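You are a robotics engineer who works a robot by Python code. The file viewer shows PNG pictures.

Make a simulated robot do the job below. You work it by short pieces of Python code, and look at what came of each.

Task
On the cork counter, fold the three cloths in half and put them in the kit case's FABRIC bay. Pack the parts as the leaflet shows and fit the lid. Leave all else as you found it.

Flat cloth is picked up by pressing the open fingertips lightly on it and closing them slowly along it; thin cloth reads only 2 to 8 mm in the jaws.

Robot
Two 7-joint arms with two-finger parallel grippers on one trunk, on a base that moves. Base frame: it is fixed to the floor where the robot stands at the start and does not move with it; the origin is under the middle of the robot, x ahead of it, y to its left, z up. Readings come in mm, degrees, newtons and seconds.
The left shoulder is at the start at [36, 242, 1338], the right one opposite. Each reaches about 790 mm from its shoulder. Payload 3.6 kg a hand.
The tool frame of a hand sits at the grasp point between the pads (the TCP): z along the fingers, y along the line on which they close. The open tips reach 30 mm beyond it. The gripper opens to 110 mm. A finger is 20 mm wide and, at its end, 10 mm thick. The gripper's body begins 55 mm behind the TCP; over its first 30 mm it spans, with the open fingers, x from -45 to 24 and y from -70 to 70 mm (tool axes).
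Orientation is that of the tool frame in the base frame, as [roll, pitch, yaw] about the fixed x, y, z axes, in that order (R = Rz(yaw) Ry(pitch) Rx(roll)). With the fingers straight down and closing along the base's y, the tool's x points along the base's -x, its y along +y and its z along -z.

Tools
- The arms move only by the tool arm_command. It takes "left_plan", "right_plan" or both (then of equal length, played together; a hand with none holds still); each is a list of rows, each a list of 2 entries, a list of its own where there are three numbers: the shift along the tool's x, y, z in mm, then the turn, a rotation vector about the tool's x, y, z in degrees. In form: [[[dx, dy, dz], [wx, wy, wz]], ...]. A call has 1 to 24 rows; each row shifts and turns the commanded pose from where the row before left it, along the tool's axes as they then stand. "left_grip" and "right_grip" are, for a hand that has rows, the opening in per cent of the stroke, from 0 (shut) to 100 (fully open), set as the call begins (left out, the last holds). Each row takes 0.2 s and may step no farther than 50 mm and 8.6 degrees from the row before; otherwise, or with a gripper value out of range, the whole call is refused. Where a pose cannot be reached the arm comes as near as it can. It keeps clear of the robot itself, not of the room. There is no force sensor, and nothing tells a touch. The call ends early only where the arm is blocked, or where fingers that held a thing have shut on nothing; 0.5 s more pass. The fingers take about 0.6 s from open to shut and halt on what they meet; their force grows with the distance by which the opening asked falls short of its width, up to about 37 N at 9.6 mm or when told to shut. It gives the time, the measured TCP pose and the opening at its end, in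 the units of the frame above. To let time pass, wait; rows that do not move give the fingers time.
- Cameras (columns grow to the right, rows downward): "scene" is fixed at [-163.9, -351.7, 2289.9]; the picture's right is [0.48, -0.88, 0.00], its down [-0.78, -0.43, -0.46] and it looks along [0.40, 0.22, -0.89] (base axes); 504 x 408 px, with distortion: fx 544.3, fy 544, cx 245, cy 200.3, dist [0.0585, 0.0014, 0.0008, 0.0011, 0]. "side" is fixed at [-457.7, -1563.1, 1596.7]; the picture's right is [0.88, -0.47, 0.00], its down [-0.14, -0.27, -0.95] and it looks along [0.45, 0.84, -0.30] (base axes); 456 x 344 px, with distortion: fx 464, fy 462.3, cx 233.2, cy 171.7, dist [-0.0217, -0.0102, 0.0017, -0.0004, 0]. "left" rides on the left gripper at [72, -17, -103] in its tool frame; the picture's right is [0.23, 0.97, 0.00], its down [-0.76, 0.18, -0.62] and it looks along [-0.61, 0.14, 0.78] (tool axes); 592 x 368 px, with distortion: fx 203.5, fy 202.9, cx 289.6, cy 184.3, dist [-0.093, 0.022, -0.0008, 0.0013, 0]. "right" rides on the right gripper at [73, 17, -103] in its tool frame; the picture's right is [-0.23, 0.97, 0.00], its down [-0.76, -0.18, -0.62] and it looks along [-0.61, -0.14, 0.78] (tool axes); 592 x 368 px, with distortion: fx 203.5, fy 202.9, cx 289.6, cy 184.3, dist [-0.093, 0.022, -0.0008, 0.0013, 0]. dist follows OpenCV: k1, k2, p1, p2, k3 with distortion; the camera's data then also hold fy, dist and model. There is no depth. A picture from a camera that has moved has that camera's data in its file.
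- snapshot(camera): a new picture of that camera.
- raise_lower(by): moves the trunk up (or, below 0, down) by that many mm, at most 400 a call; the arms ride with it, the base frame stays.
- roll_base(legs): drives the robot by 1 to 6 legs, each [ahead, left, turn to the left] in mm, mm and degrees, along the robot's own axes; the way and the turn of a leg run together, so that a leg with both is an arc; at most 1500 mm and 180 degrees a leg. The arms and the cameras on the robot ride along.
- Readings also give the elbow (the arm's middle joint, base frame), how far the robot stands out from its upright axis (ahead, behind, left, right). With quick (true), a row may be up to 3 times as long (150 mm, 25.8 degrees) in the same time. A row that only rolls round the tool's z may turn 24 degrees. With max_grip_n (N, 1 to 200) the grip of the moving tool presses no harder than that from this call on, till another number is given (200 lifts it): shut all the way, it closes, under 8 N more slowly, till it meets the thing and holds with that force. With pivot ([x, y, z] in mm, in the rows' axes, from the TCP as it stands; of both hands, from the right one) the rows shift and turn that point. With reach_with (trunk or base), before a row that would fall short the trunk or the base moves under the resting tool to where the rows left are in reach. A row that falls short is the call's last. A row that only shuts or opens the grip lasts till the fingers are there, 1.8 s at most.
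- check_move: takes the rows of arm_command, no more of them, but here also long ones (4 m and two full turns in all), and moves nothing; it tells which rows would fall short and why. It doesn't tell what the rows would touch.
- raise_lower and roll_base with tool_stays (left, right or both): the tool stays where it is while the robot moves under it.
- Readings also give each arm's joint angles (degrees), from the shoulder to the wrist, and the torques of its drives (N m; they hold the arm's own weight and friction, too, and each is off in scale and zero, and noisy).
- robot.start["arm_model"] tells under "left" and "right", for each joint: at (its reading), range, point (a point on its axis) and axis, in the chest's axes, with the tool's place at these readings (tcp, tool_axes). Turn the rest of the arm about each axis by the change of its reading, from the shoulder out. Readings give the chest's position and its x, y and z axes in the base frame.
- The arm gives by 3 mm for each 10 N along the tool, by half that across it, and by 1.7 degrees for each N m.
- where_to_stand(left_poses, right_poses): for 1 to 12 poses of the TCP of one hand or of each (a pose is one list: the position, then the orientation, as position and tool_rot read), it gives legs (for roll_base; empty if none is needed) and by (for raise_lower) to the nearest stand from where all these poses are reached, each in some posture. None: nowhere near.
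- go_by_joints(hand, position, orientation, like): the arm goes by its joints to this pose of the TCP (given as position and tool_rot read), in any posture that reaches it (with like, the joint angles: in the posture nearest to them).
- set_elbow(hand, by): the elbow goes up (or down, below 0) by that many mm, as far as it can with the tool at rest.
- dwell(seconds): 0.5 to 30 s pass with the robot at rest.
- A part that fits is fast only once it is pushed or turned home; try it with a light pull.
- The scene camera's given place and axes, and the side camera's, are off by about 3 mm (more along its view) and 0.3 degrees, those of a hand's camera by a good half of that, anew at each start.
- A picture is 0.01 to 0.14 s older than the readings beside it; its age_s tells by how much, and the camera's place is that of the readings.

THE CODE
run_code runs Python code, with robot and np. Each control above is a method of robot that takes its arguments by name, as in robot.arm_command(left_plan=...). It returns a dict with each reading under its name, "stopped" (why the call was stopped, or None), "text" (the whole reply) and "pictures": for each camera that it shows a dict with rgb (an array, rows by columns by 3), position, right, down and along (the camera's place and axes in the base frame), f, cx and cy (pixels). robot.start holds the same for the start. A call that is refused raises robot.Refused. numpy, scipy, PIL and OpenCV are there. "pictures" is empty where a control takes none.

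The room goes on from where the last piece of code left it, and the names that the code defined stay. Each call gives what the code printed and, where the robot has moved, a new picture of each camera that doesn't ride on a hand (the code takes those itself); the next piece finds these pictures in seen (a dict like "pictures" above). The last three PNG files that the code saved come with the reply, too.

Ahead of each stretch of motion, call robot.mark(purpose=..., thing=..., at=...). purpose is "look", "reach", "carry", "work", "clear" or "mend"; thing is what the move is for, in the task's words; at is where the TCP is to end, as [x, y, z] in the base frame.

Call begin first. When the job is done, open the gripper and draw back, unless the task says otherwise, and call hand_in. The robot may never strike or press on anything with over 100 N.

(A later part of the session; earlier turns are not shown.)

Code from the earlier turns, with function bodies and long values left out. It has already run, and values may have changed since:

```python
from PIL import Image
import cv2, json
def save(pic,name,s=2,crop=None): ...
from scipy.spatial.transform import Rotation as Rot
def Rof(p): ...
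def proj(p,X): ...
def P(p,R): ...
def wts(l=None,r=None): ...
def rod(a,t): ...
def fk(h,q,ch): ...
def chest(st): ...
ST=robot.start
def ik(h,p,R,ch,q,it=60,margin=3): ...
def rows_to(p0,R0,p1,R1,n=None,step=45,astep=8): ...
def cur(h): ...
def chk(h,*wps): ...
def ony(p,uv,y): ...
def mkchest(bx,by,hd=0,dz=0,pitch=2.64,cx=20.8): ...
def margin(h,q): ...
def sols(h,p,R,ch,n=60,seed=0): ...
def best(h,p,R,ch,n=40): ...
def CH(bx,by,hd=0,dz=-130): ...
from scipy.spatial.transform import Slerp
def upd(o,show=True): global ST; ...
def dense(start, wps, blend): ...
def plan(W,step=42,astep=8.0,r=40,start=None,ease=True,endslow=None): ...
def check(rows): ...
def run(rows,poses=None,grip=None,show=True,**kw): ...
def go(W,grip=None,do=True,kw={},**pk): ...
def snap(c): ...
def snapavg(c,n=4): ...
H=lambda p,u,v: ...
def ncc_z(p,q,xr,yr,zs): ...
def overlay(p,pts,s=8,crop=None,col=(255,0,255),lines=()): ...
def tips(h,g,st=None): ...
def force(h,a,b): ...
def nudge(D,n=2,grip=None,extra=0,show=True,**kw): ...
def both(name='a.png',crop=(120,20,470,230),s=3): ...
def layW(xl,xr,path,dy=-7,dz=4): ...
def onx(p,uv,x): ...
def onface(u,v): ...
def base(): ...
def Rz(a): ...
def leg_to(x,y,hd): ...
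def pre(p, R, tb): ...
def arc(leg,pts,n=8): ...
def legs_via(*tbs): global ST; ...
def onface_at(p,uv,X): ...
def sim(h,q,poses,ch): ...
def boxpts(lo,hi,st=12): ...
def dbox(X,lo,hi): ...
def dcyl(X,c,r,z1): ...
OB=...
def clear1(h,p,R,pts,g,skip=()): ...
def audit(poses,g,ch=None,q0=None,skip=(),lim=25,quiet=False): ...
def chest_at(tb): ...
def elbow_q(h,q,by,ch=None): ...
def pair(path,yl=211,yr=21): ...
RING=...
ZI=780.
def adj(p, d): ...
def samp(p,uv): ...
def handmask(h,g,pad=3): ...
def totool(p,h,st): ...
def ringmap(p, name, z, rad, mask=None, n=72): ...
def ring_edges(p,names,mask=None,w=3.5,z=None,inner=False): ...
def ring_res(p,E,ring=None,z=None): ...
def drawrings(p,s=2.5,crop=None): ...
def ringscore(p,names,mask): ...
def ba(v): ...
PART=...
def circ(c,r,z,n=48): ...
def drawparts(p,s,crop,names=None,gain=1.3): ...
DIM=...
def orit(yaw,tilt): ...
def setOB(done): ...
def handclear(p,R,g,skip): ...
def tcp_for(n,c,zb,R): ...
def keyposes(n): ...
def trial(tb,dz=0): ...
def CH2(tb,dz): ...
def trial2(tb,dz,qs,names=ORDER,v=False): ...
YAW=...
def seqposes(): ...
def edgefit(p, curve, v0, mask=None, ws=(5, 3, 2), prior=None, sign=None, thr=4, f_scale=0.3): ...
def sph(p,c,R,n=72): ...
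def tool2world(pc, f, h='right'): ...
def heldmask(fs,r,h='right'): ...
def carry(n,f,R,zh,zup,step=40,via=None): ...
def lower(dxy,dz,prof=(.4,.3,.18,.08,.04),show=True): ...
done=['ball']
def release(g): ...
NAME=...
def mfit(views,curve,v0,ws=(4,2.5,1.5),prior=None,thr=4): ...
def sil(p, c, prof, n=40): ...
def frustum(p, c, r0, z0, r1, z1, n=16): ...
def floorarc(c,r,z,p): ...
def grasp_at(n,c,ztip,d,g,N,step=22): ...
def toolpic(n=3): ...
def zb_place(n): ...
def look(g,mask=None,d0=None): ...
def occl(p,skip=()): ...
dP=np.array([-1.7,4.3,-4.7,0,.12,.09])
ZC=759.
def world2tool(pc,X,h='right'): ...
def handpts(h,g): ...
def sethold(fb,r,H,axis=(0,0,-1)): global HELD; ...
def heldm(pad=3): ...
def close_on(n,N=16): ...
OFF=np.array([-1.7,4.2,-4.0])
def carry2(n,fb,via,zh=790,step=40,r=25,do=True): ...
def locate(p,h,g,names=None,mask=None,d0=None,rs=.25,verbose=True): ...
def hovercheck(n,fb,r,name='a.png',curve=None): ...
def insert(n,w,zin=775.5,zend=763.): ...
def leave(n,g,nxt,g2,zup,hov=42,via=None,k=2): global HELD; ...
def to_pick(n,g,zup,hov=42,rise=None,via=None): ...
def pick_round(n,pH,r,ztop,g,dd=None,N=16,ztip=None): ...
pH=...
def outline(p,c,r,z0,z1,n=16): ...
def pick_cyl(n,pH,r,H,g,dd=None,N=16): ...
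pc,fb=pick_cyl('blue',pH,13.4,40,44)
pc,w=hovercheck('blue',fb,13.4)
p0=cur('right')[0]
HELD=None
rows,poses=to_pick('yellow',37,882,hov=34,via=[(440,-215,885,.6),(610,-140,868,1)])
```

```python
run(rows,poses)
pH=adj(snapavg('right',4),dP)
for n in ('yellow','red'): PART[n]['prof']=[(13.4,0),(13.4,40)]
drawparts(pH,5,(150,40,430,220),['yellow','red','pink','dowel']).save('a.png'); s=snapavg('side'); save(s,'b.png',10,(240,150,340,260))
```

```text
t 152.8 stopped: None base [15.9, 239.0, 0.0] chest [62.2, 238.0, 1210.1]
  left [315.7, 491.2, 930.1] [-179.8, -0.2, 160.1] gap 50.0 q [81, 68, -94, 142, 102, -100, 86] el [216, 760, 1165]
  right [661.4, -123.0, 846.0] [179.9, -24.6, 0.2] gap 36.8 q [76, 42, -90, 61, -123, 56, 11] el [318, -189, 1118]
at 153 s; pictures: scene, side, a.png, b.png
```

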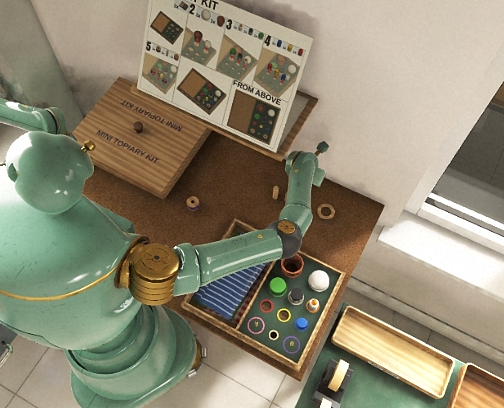

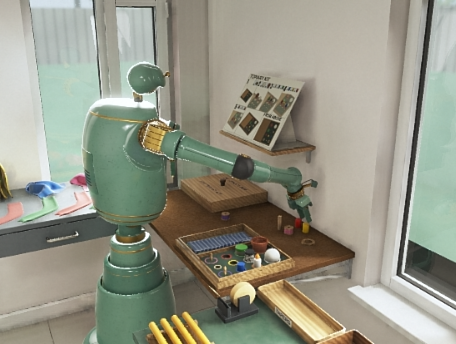

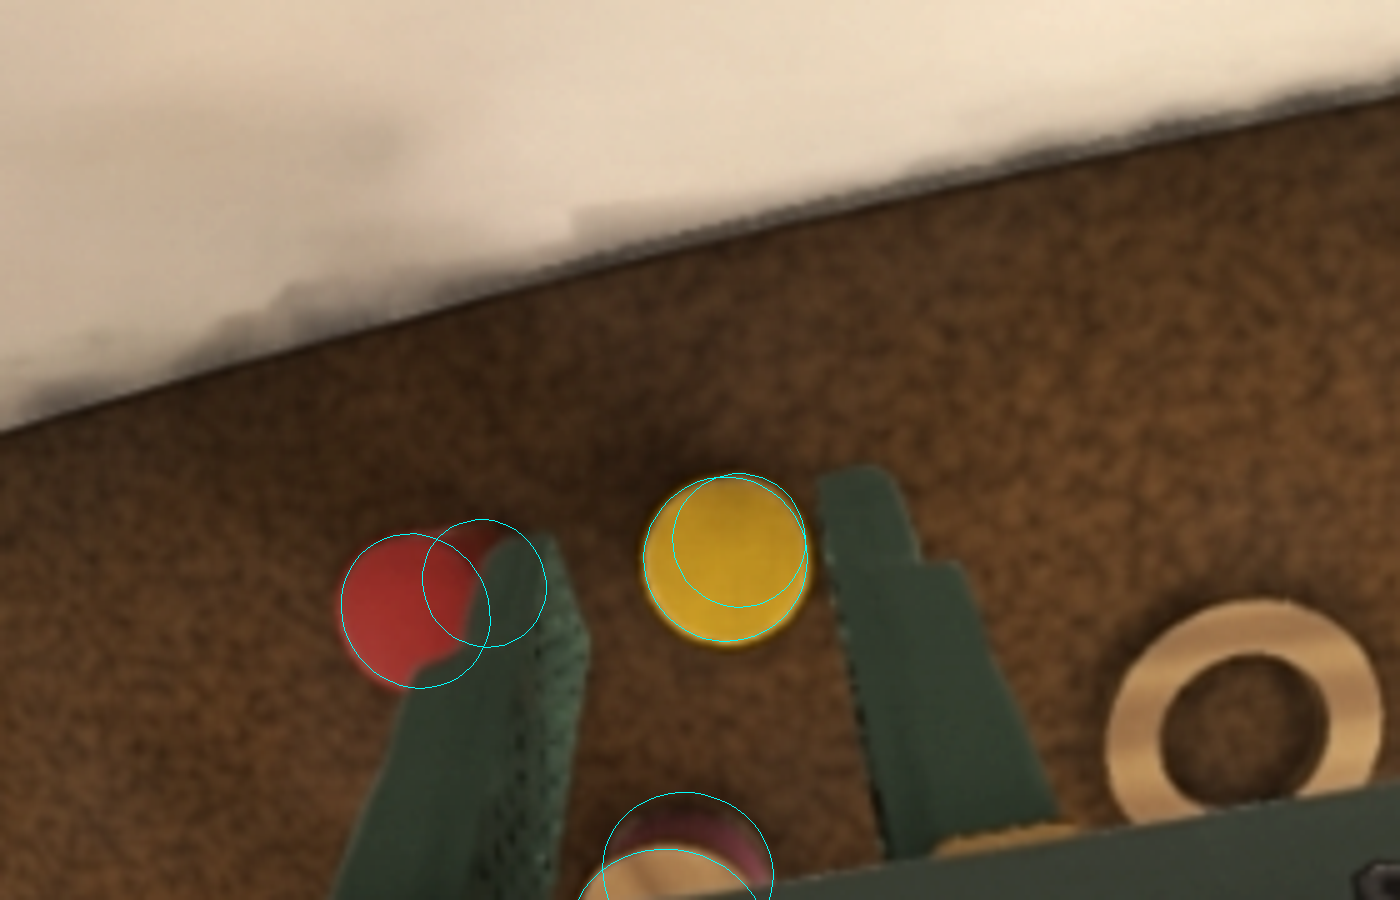

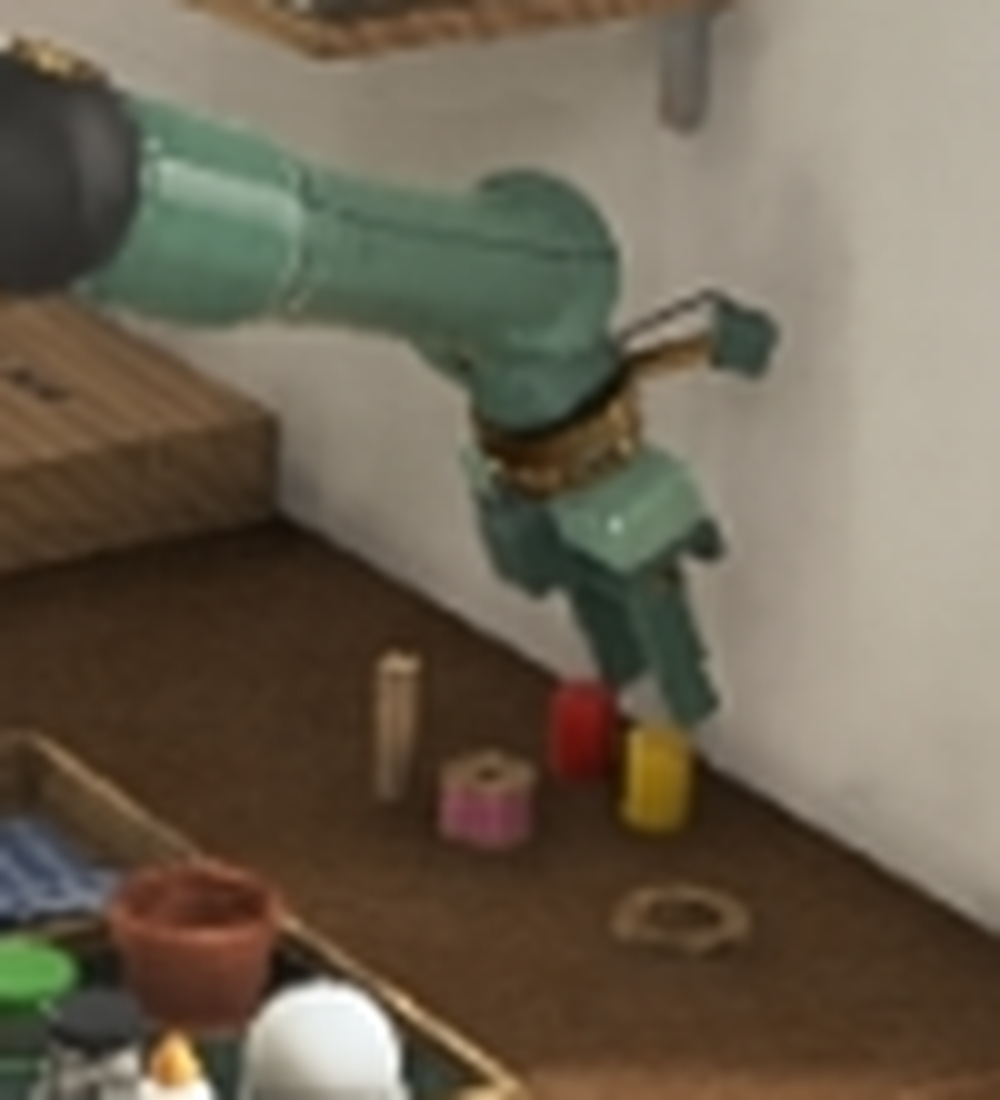

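```python
print(mfit([(pH,handmask('right',37))],lambda v,p:[circ(v[:2],13.5,v[2])],[670.4,-121.3,799]))
pc,fb=pick_round('yellow',pH,13.6,798.7,37)
if fb is not None: carry2('yellow',fb,[(0,0,856,0),(600,-160,866,0),(470,-215,888,.3),(0,0,886,1)],zh=787,do=False)
```

```text
(array([ 670.5 , -121.82,  803.18]), [(41, 0.13)])
hover [ 670.02 -121.15] [(41, 0.2)]
right n 2 err 0.0 margins [96, 61, 58, 53, 41, 111, 160] end q [72, 38, -89, 55, -122, 51, 11] el [320, -175, 1098] | [(('red', 'fing'), 3, 1), (('wall', 'cam'), 10, 0)]
at [662.6, -126.1, 814.6] want [ 662.  -125.4  814.5] None
free z [ 670.78 -121.33  800.58] [(33, 0.22)]
two views [ 670.08 -121.    794.76   14.3 ] [(34, 0.34), (41, 0.16)]
right moved [-0.5  0.2 -0.2] at [662.1, -125.9, 814.4] [-179.7, -25.0, 0.0] gap 25.8 dF [ 0.2 -0.1  0.4]
held [ 669.93 -121.26] [(25, 0.33)] [-12.91  -0.23  49.65]
right n 38 err 0.3 margins [92, 32, 32, 25, 38, 107, 101] end q [71, 110, -115, 114, -76, 27, -71] el [4, -306, 1233] | [(('insert', 'held'), 6, 37), (('wall', 'cam'), 10, 0), (('pot', 'held'), 11, 27)]
check 15 rows: every row is in reach
at 155 s; pictures: scene, side, a.png
```

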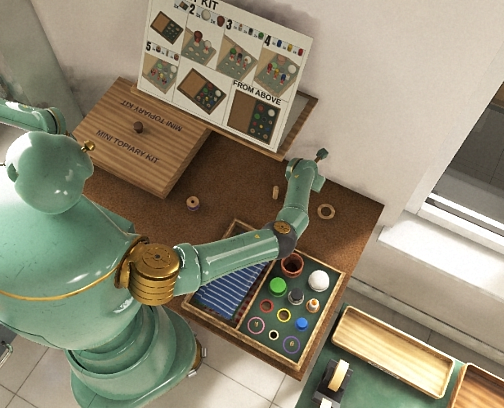

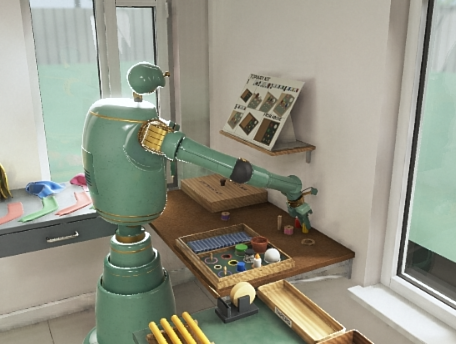

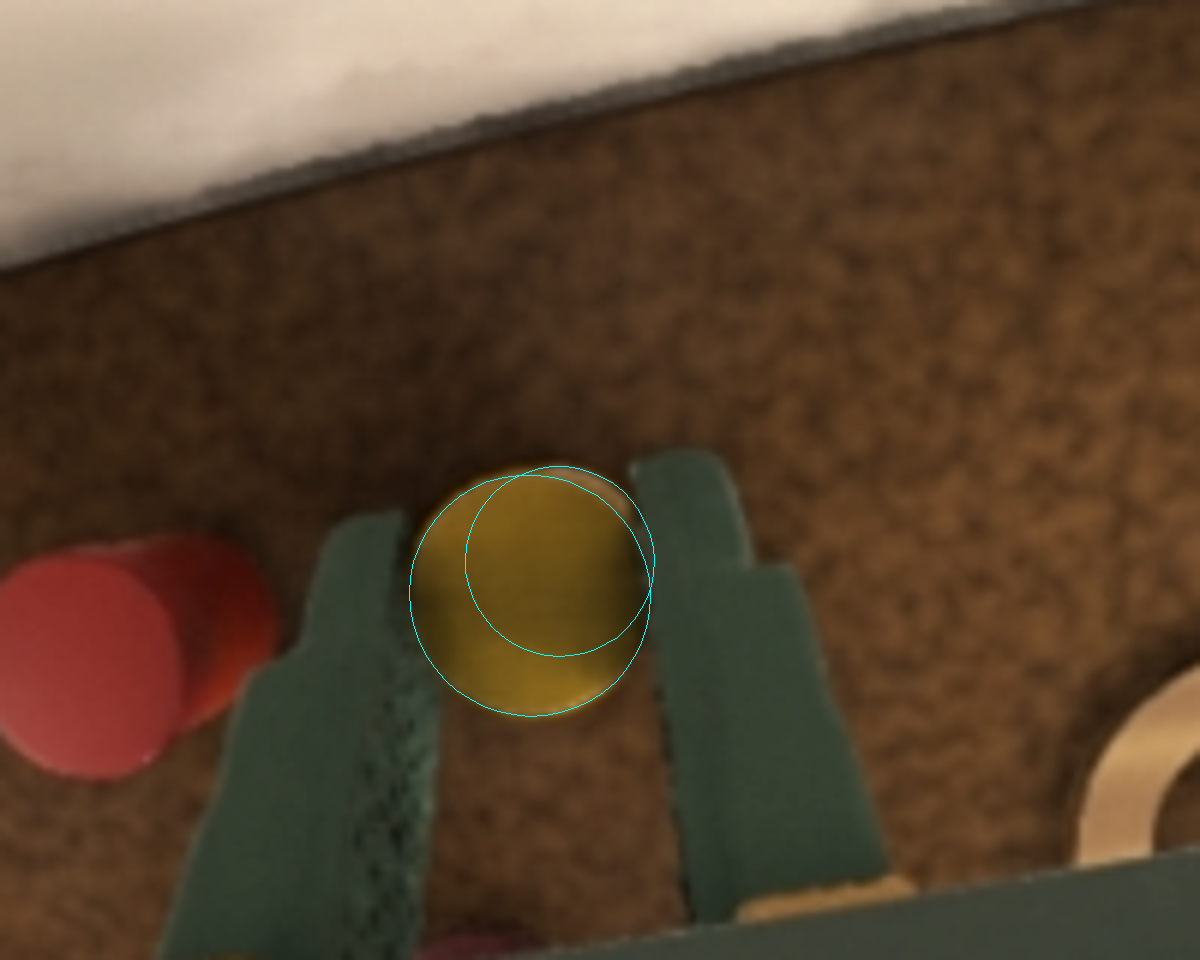

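```python
g=ST['right_finger_gap']; v3,e=mfit([(pc,handmask('right',g,0))],lambda v,p:[circ(v[:2],v[2],797.5,72)],[670.3,-121.3,14.1],ws=(2,1.5)); fb=world2tool(pc,[*v3[:2],ZC]); print(v3,e,fb)
ftop=world2tool(pc,[*v3[:2],797.5]); rtop=v3[2]
sethold(fb,13.4,40,axis=cur('right')[1].T@[0,0,1])
carry2('yellow',fb,[(0,0,856,0),(600,-160,866,0),(470,-215,891,.3),(0,0,888,1)],zh=787)
pc,w=hovercheck('yellow',fb,13.4); wt=tool2world(pc,ftop); print('top',wt,mfit([(pc,handmask('right',g,0))],lambda v,p:[circ(v[:2],rtop,wt[2],72)],wt[:2],ws=(1.5,1)))
```

```text
[ 670.11 -121.42   14.09] [(40, 0.16)] [-12.74302856  -0.06740912  49.72789623]
right n 38 err 0.3 margins [92, 32, 31, 25, 38, 107, 101] end q [71, 110, -116, 114, -76, 27, -71] el [3, -306, 1233] | [(('insert', 'held'), 6, 37), (('wall', 'cam'), 10, 0), (('pot', 'held'), 14, 27)]
check 15 rows: every row is in reach
[248.6, -256.5, 841.1] [179.6, -25.0, 42.0] 25.8 [71.4, 110.8, -114.8, 113.8, -76.4, 28.2, -71.5] None
locate [-1.28  3.07 -1.98 -0.06 -0.03  0.22] n 126 ['pink', 'red', 'yellow'] rms 0.13
bottom [ 255.09 -248.45  788.18] ring [ 254.61 -246.12] corr [-0.48  2.32]
top [ 254.70476434 -248.19201029  826.68182957] (array([ 254.6 , -247.72]), [(33, 0.31)])
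at 158 s; pictures: scene, side, a.png
```

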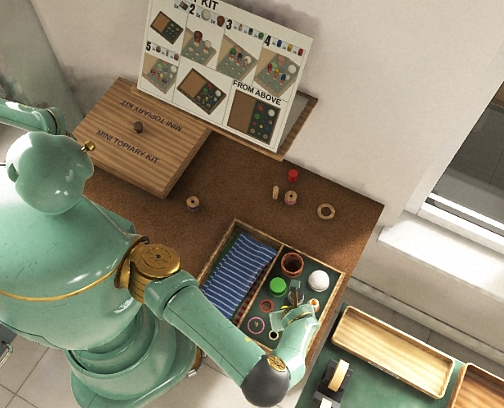

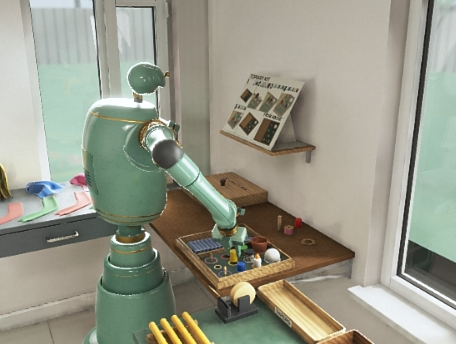

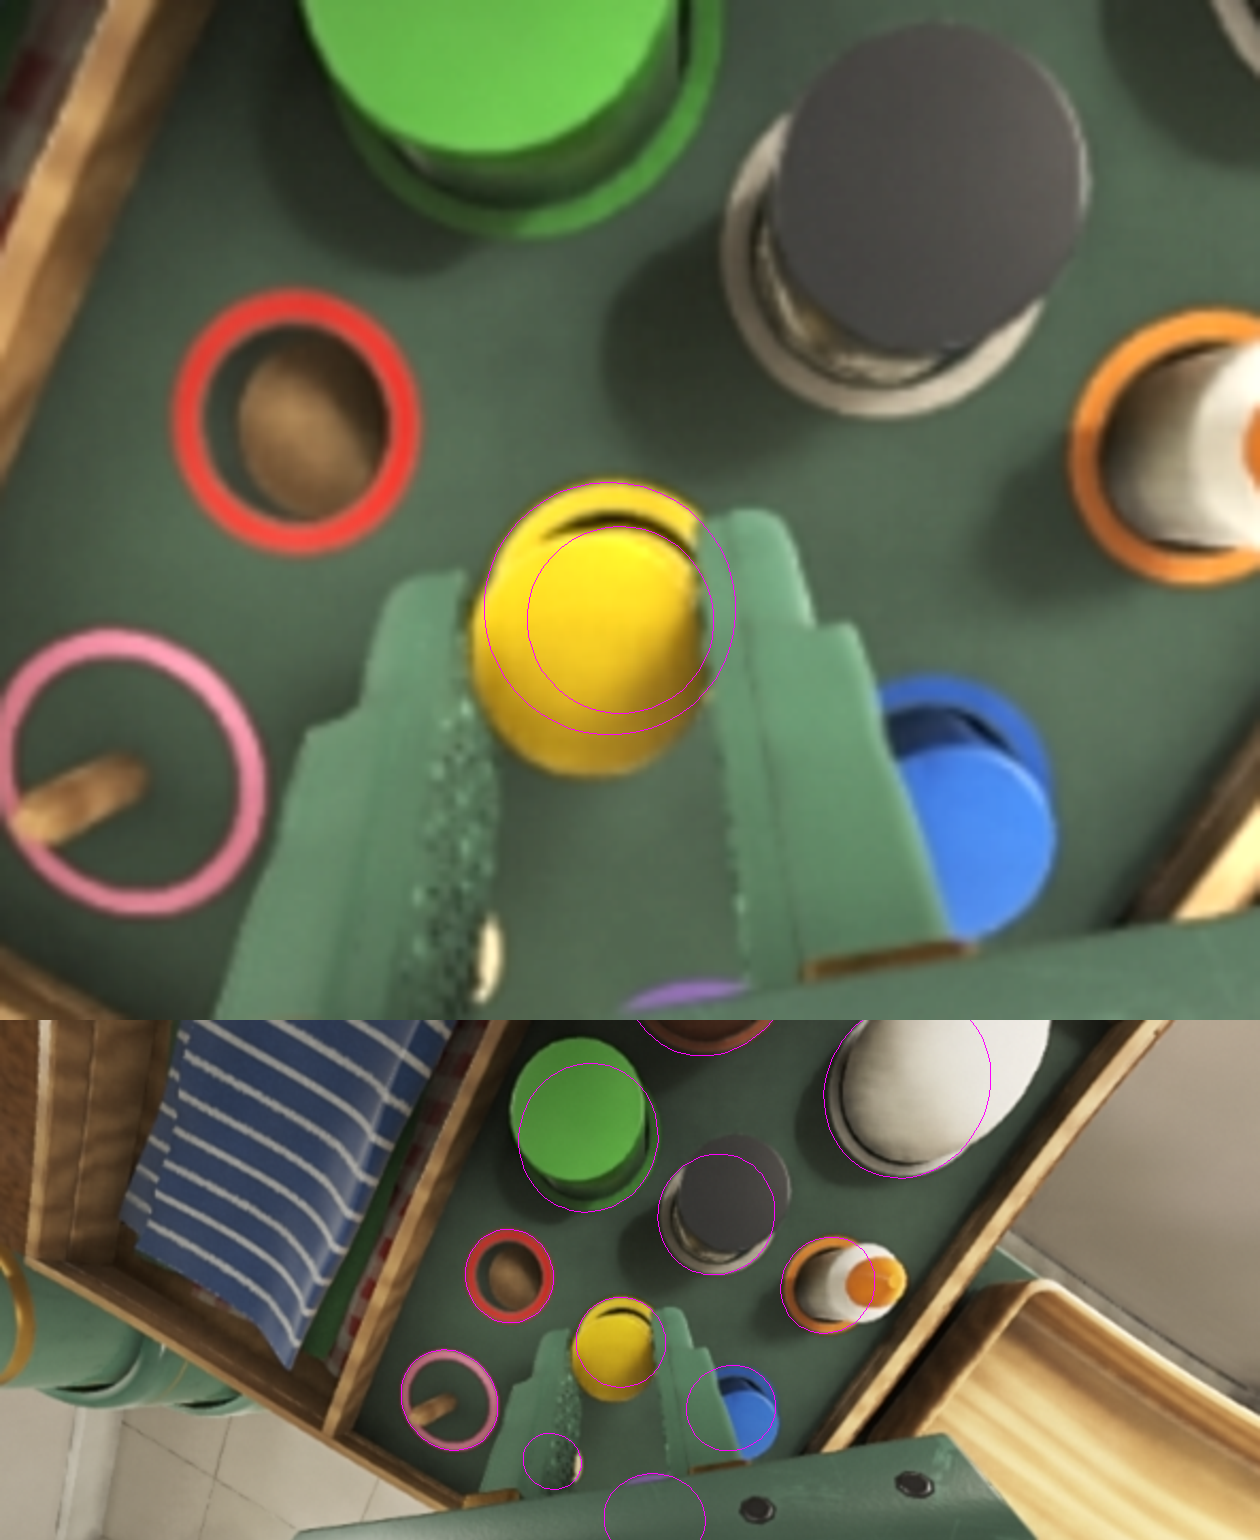

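```python
def hovercheck(n,fb,r,name='a.png'):
    g=ST['right_finger_gap']; p=snapavg('right',4); m=heldm(2)|occl(p,skip=[n])
    d,E=locate(p,'right',g,mask=m,d0=np.r_[-1.6,3.5,-2.7,dP[3:]]); pc=adj(p,d)
    w=tool2world(pc,fb); print('bottom',w.round(2),'ring',np.round(RING[n][:2],2),'corr',(np.array(RING[n][:2])-w[:2]).round(2))
    q=dict(pc); q['rgb']=np.clip(p['rgb']*1.15,0,255).astype('u1')
    I=overlay(q,[],6,(190,50,400,220),lines=[circ(RING[n],RING[n][2],ZI),circ(w,r,w[2])]); I2=drawrings(pc,2.13)
    Image.fromarray(np.vstack([np.array(I),np.array(I2)[:520]])).save(name); return pc,w
def occl(p,skip=()):
    q=adj(p,np.r_[-1.6,3.5,-2.7,dP[3:]]); m=np.zeros((368,592),'u1')
    for k,o in OB.items():
        if k in skip or o[0]!='c' or not (k in DIM or k.startswith('peg')): continue
        zb=781 if (k in done or k.startswith('peg')) else ZC
        X=np.vstack([circ(o[1],o[2]+(.5 if z>zb else -1),z,16) for z in (zb,o[3]+3)]); c=(X-q['position'])@Rof(q).T; X=X[(c[:,2]>10)&((c[:,0]**2+c[:,1]**2)<5*c[:,2]**2)]
        if len(X)>3: cv2.fillConvexPoly(m,cv2.convexHull(proj(q,X).astype('i4')),1)
    return m
pc,w=hovercheck('yellow',fb,13.4)
ok=insert('yellow',w,zend=763.5)
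pc,w=hovercheck('yellow',fb,13.4)
```

```text
locate [-0.31  3.32 -3.99  0.06  0.42  0.22] n 229 ['ball', 'dark', 'glue', 'green', 'pink', 'red', 'yellow'] rms 0.22
bottom [ 254.68 -247.82  786.35] ring [ 254.61 -246.12] corr [-0.07  1.7 ]
asked [ -0.1   1.7 -10.9] moved [  0.5   1.4 -10.4] at [249.1, -255.1, 830.7] [179.6, -25.0, 42.0] gap 25.8 dF [-1.8 -0.1  3.6]
asked [  0.   0. -12.] moved [  0.6  -0.2 -11.8] at [249.7, -255.3, 818.9] [179.7, -25.0, 42.0] gap 25.8 dF [ 0.1  0.4 -2.1]
locate [-0.67  3.06 -3.88  0.2   0.33  0.29] n 219 ['ball', 'blue', 'dark', 'glue', 'green', 'pink', 'red'] rms 0.2
bottom [ 255.62 -246.1   764.06] ring [ 254.61 -246.12] corr [-1.01 -0.03]
at 160 s; pictures: scene, side, a.png
```

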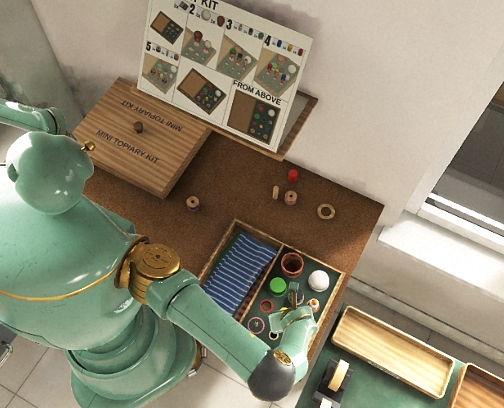

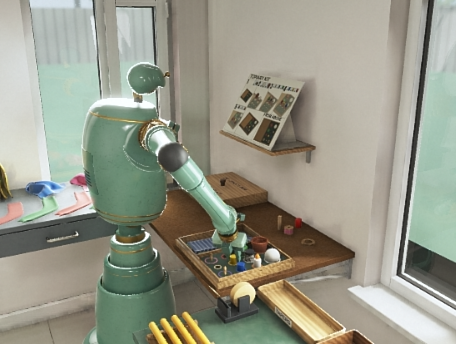

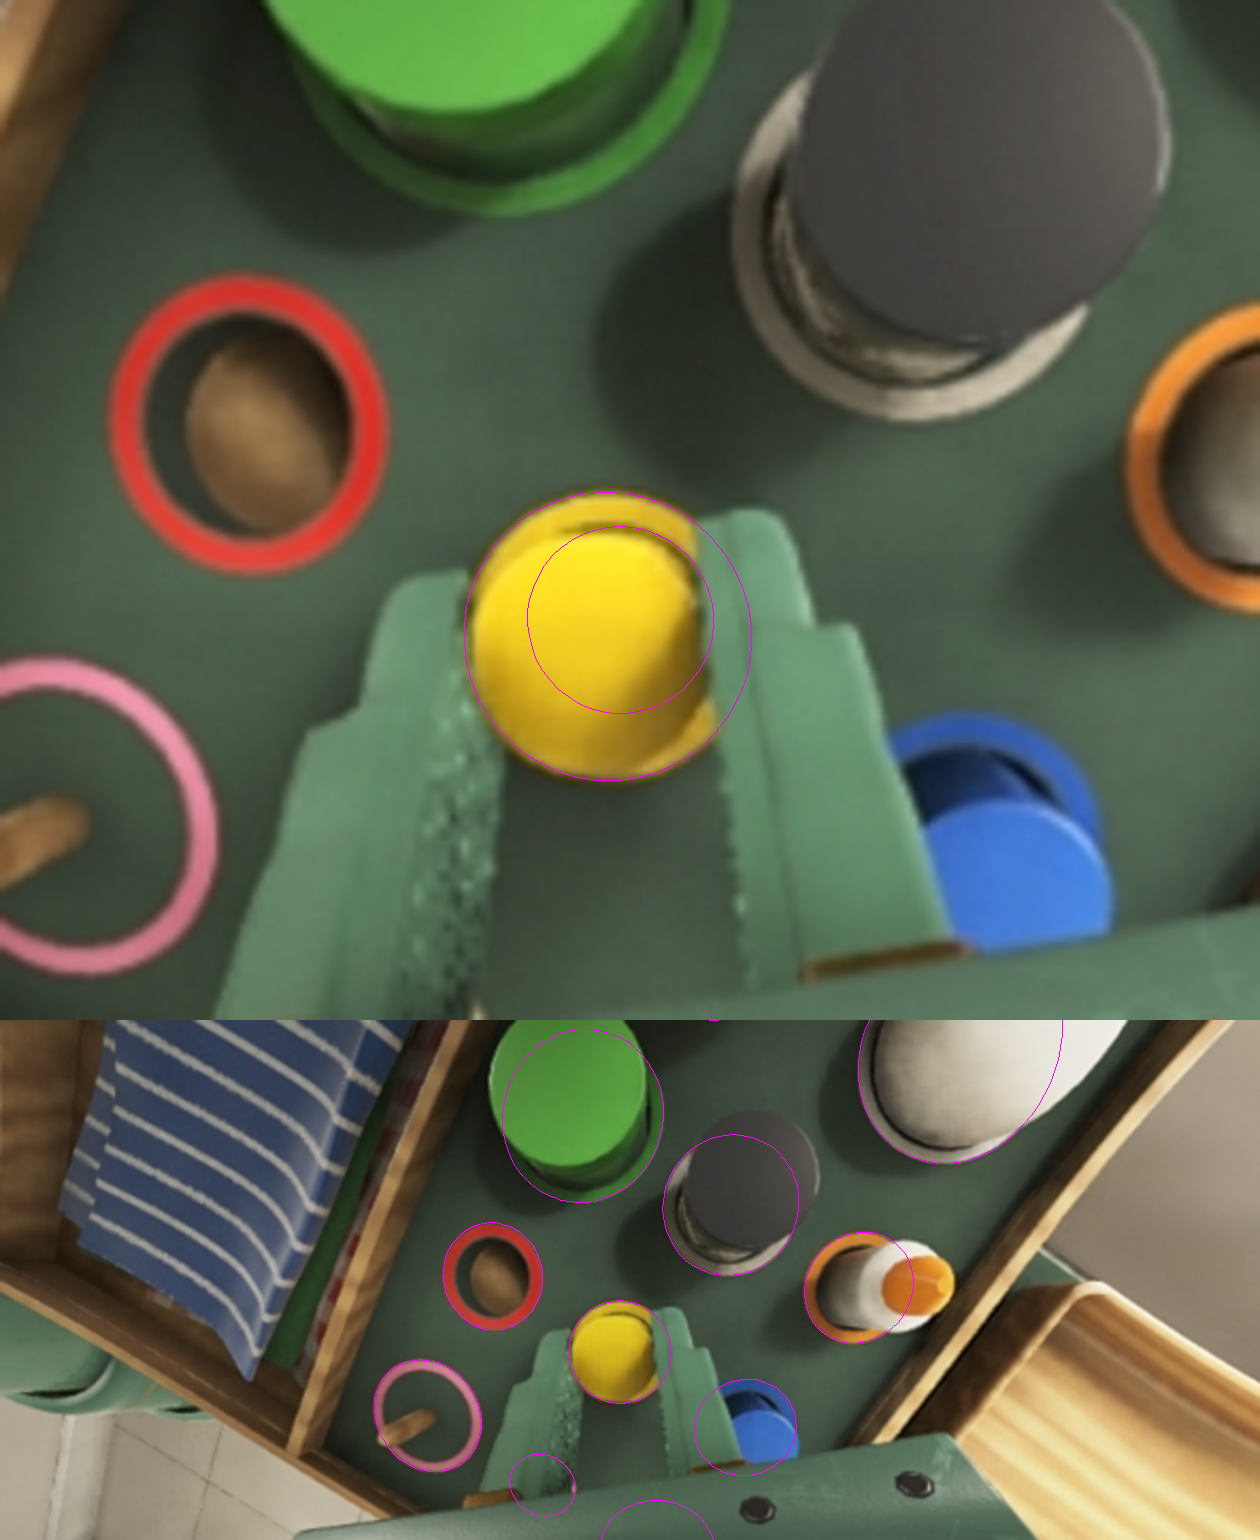

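```python
import inspect
sc=snapavg('scene',3); sd=snapavg('side',3); pr=snapavg('right',3)
save(sc,'a.png',2.2); save(pr,'b.png',2); save(sd,'c.png',2.2)
print(cur('right')[0],ST['right_position'],ST['right_finger_gap'])
keepH=HELD; HELD=None; setOB(done+['yellow'])
_m=robot.mark
class _N: pass
yp,yq,t=YAW['red']; R=orit(yp,t); a=tcp_for('red',PART['red']['c'],ZC,R)-OFF; p0,R0=cur('right'); print(a)
sl=Slerp([0,1],Rot.from_matrix([R0,R]))
via=[(440,-200,885,.6),(610,-110,862,1)]
W=[(np.r_[p0[:2],882],R0)]+[(np.array(v[:3],float),sl(v[3]).as_matrix()) for v in via]+[(a+[0,0,34],R)]
_,fine=plan({'right':W},r=28,step=14,astep=4,ease=False)
audit({'right':[(p+OFF,R) for p,R in fine['right'][2:]]},37,lim=25)
print(OB)
HELD=keepH; setOB(done)
```

```text
[ 249.7 -255.3  818.9] [249.7, -255.3, 818.9] 25.8
[664.27977998 -71.4        813.8450791 ]
right n 35 err 0.3 margins [94, 33, 36, 24, 29, 104, 103] end q [76, 38, -88, 64, -132, 59, 20] el [329, -170, 1110] | [(('wall', 'cam'), 8, 34), (('red', 'fing'), 15, 34), (('yellow', 'fing'), 24, 0)]
{'shelf': ('b', (510, -90, 1106), (730, 388, 1122)), 'leaflet': ('b', (520, -70, 1122), (730, 372, 1390)), 'wall': ('b', (727, -2000, 0), (900, 2000, 3000)), 'bracket': ('b', (700, -75, 1035), (730, -35, 1106)), 'bracket2': ('b', (700, 335, 1035), (730, 375, 1106)), 'lid': ('b', (405, 249, 700), (724, 620, 815)), 'knob': ('c', (561, 438), 14, 845), 'wN': ('b', (139, -348, 700), (153, 21, 793)), 'wF': ('b', (441, -348, 700), (455, 21, 793)), 'wL': ('b', (139, 7, 700), (455, 21, 793)), 'wR': ('b', (139, -348, 700), (455, -334, 793)), 'div': ('b', (150, -156, 700), (445, -147, 790)), 'insert': ('b', (150, -340, 700), (445, -150, 781)), 'peg1': ('c', (192, -190), 4, 812), 'peg2': ('c', (192, -300), 4, 812), 'dark': ('c', (np.float64(317.45130416643093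), np.float64(-253.1449586628552)), 17.6, 812), 'purple': ('c', (435.5, 162.4), 19.2, 787.0), 'blue': ('c', (np.float64(254.51365419749135), np.float64(-301.1821799965076)), 13.5, 802), 'green': ('c', (np.float64(317.51874812220245), np.float64(-194.12253045053436)), 22.5, 804), 'glue': ('c', (np.float64(317.4392047016457), np.float64(-306.25494390908415)), 13, 827), 'pot': ('c', (np.float64(391.4314499266088), np.float64(-203.1382768565862)), 31.5, 821), 'dowel': ('c', (586, -49), 8.1, 821.0), 'pink': ('c', (601.3, -96), 19.2, 787.0), 'ball': ('c', (np.float64(391.3860200450991), np.float64(-290.41339654618497)), 28, 820), 'red': ('c', (672.3, -67.2), 13.4, 799.0), 'yellow': ('c', (np.float64(254.60785335490706), np.float64(-246.1203692340351)), 13.4, 802), 'cloth': ('b', (160, -147, 700), (435, 7, 792))}
at 160 s; pictures: a.png, b.png, c.png
```

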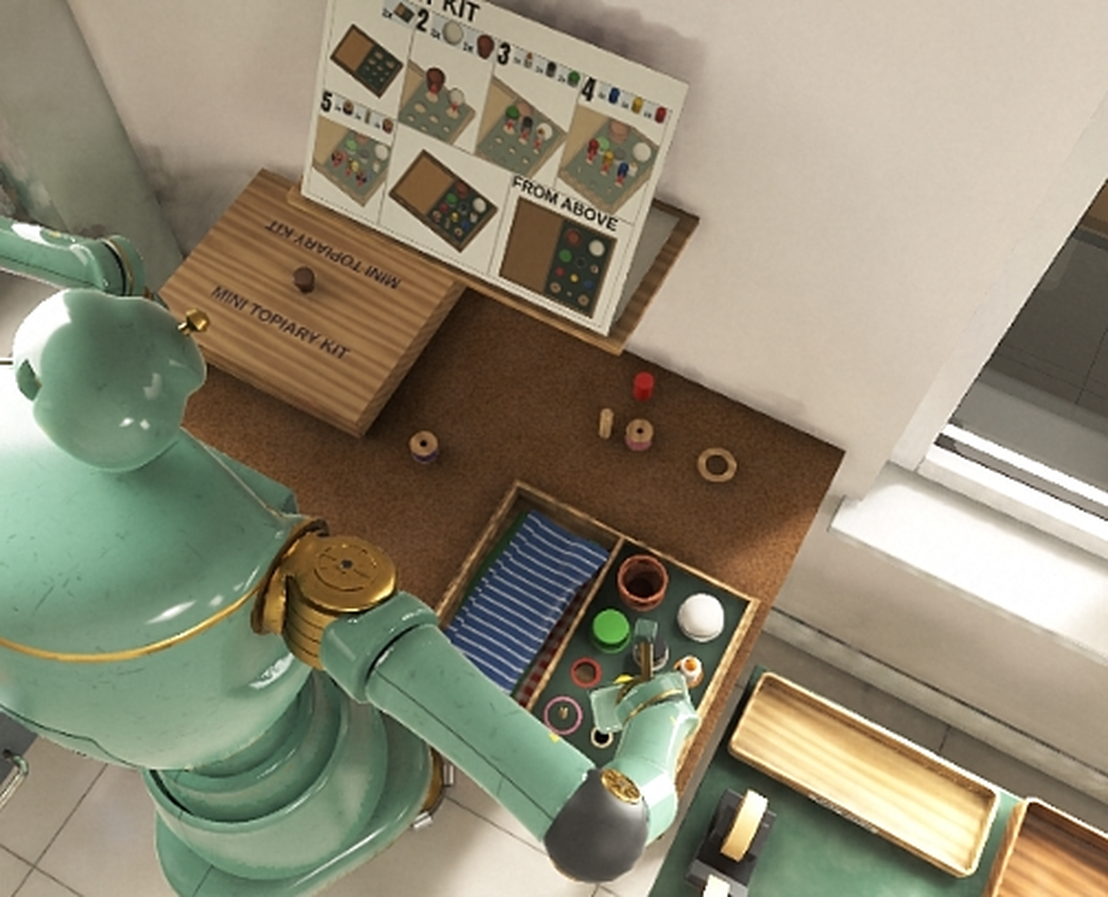

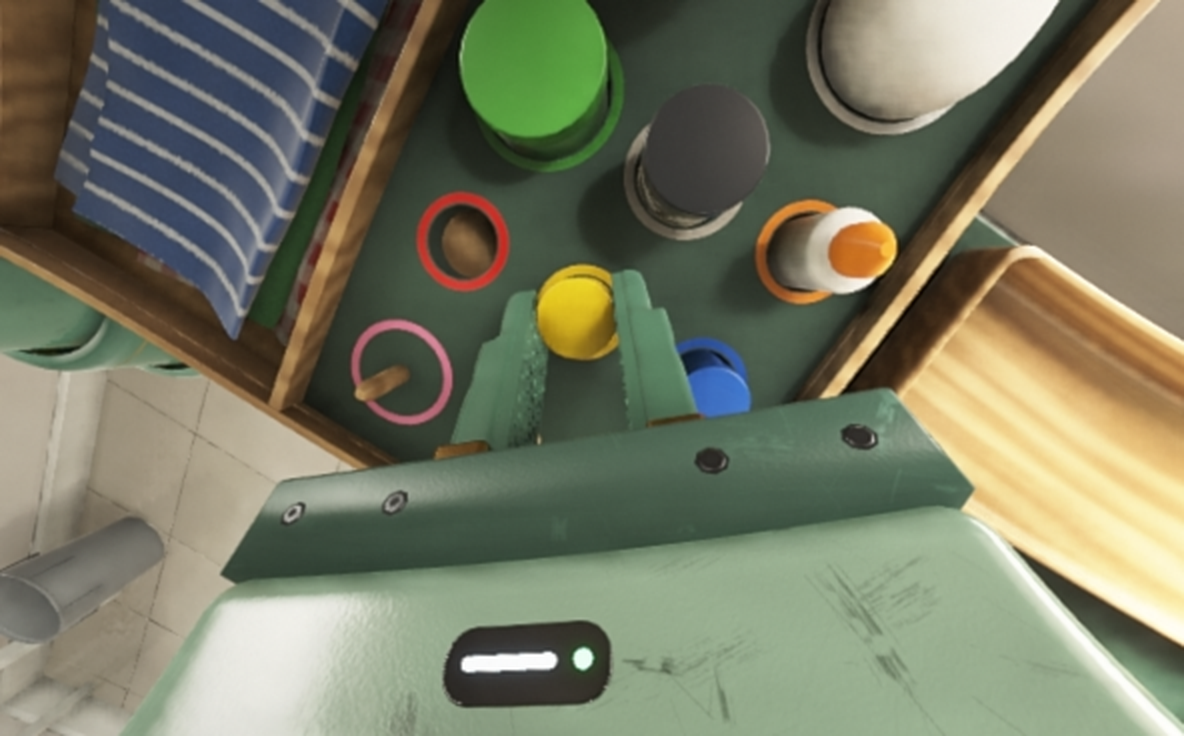

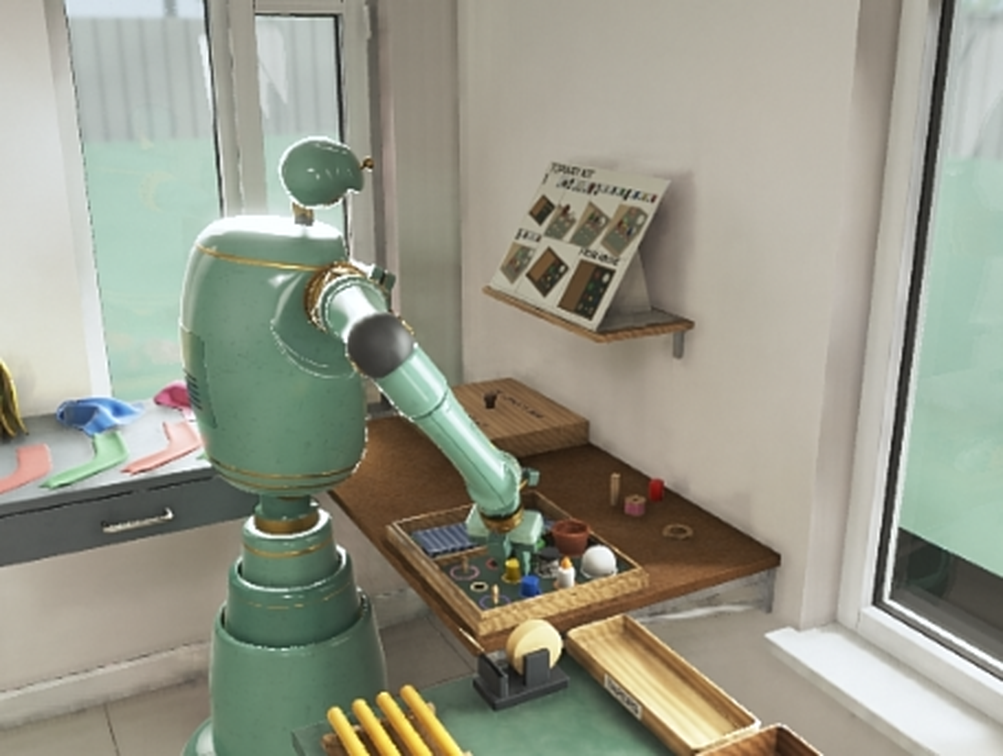

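```python
leave('yellow',37,'red',37,882,hov=34,via=[(440,-200,885,.6),(610,-110,862,1)])
pH=adj(snapavg('right',4),dP)
drawparts(pH,3,(120,0,480,260),['red','pink','dowel']).save('a.png')
```

```text
right moved [-0.4  0.8  0.5] at [249.3, -254.5, 819.4] [179.7, -24.9, 42.0] gap 36.8 dF [ 0.5 -0.1  0.2]
right n 35 err 0.1 margins [94, 33, 36, 24, 29, 104, 104] end q [76, 38, -88, 64, -132, 59, 20] el [329, -170, 1110] | [(('wall', 'cam'), 8, 34)]
check 14 rows: every row is in reach
[664.4, -71.0, 848.3] [-179.9, -24.9, -0.1] 36.8 [77.0, 38.1, -89.8, 64.4, -129.9, 59.0, 19.3] None
at 164 s; pictures: scene, side, a.png
```

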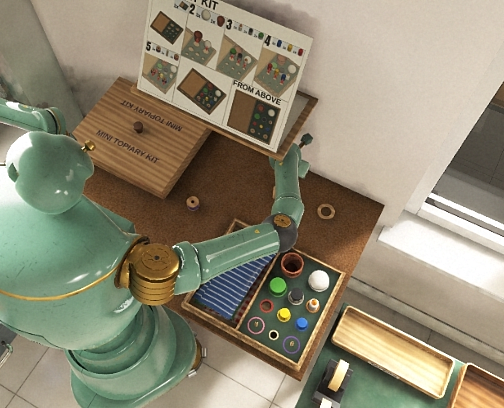

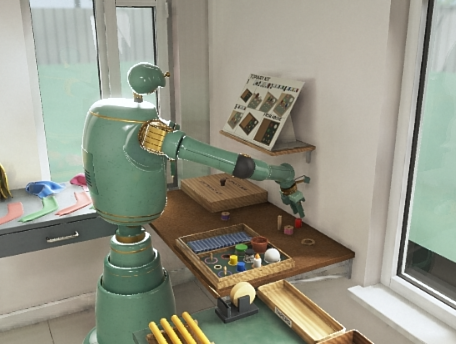

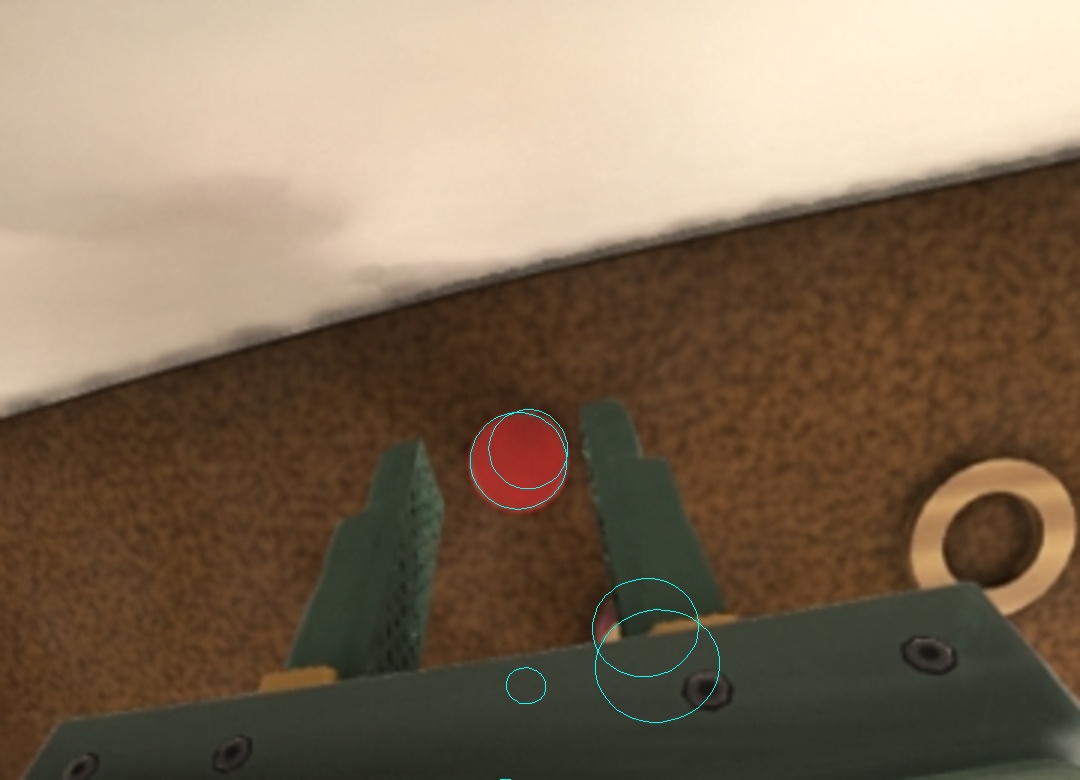

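```python
pc,fb=pick_round('red',pH,14.1,797.5,37)
print(ST['right_finger_gap'])
if fb is not None: carry2('red',fb,via=[(0,0,858,0),(600,-140,880,0.1),(440,-200,905,.5),(0,0,885,1)],zh=787,do=False)
```

```text
hover [671.94 -66.98] [(48, 0.25)]
right n 4 err 0.3 margins [94, 58, 57, 57, 34, 106, 152] end q [73, 35, -89, 59, -130, 54, 20] el [331, -158, 1094] | [(('wall', 'cam'), 7, 0)]
at [664.2, -71.3, 814.1] want [663.9 -71.3 814.5] None
free z [672.17 -66.82 797.28] [(39, 0.33)]
two views [672.06 -66.83 797.09  14.1 ] [(36, 0.23), (48, 0.21)]
right moved [-0.2 -1.   0.1] at [664.0, -72.3, 814.2] [180.0, -24.9, 0.0] gap 25.8 dF [ 0.6  0.2 -0.6]
held [671.82 -68.37] [(25, 0.39)] [-12.18   0.28  49.27]
25.8
right n 39 err 0.3 margins [92, 33, 34, 15, 33, 104, 128] end q [64, 108, -113, 124, -102, 21, -39] el [17, -308, 1236] | [(('insert', 'held'), 6, 38), (('wall', 'cam'), 8, 0)]
check 15 rows: every row is in reach
at 166 s; pictures: scene, side, a.png
```

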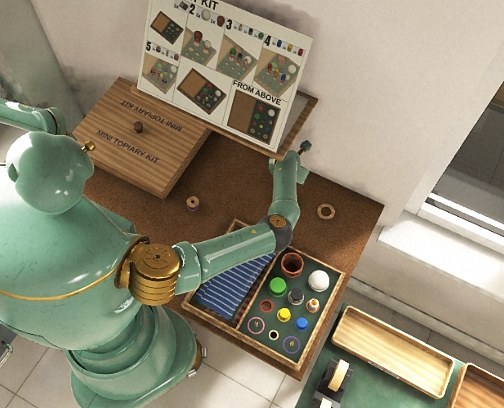

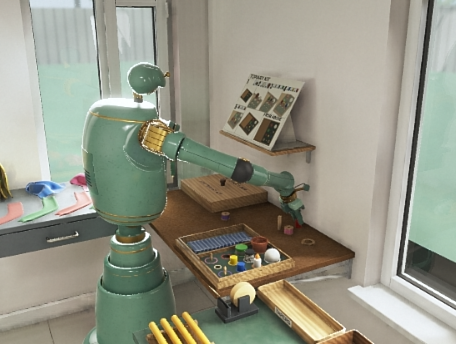

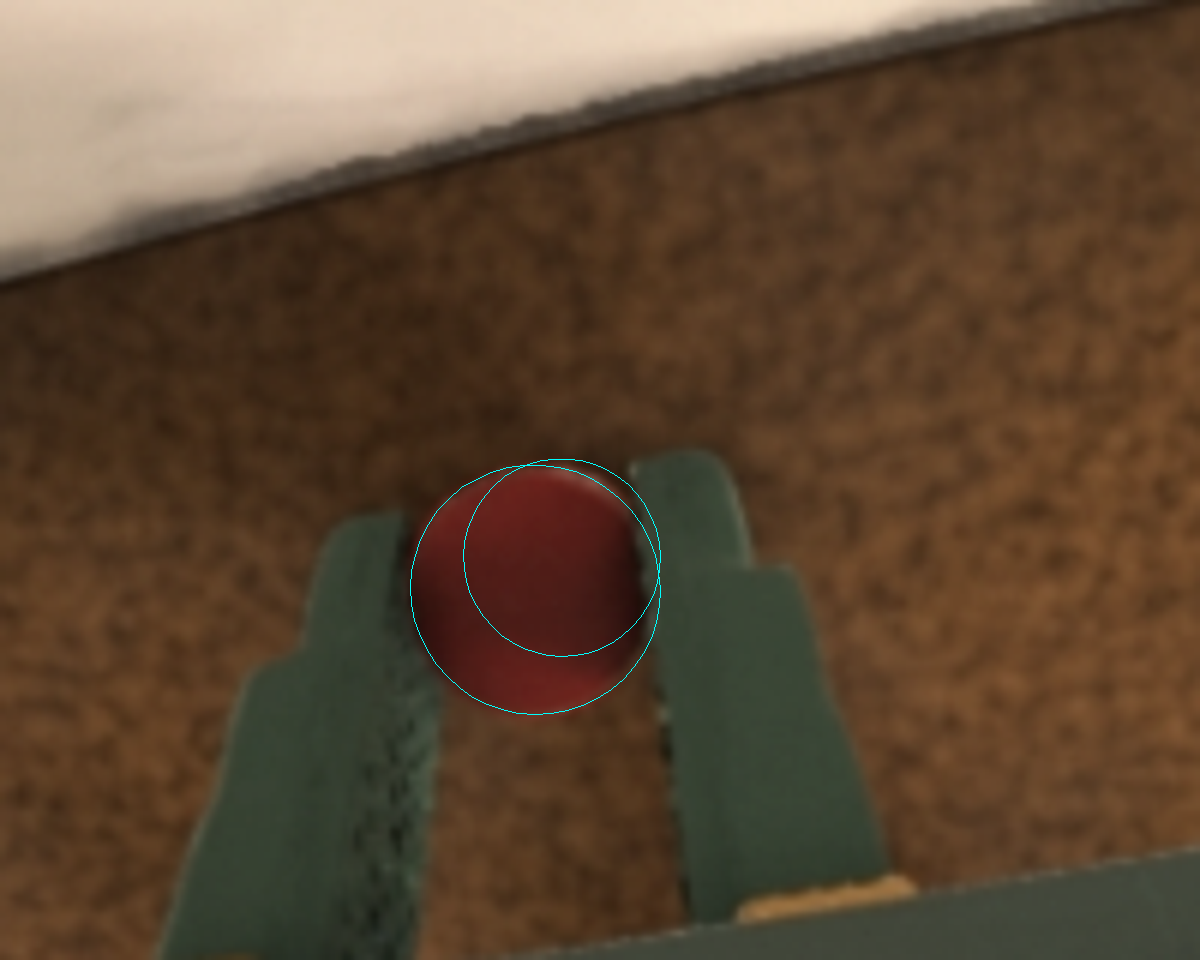

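```python
carry2('red',fb,via=[(0,0,858,0),(600,-140,880,0.1),(440,-200,905,.5),(0,0,885,1)],zh=787)
pc,w=hovercheck('red',fb,13.4)
```

```text
right n 39 err 0.3 margins [92, 33, 34, 15, 33, 104, 128] end q [64, 108, -113, 124, -102, 21, -39] el [17, -308, 1236] | [(('insert', 'held'), 6, 38), (('wall', 'cam'), 8, 0)]
check 15 rows: every row is in reach
[249.3, -201.7, 839.3] [179.7, -24.9, 42.0] 25.8 [64.4, 108.3, -111.9, 123.6, -100.5, 21.1, -41.0] None
locate [ 0.14  4.34 -2.79 -0.1   0.5   0.11] n 90 ['ball', 'dark', 'glue', 'red'] rms 0.15
bottom [ 255.74 -192.42  786.38] ring [ 254.8 -191.2] corr [-0.95  1.22]
at 169 s; pictures: scene, side, a.png
```

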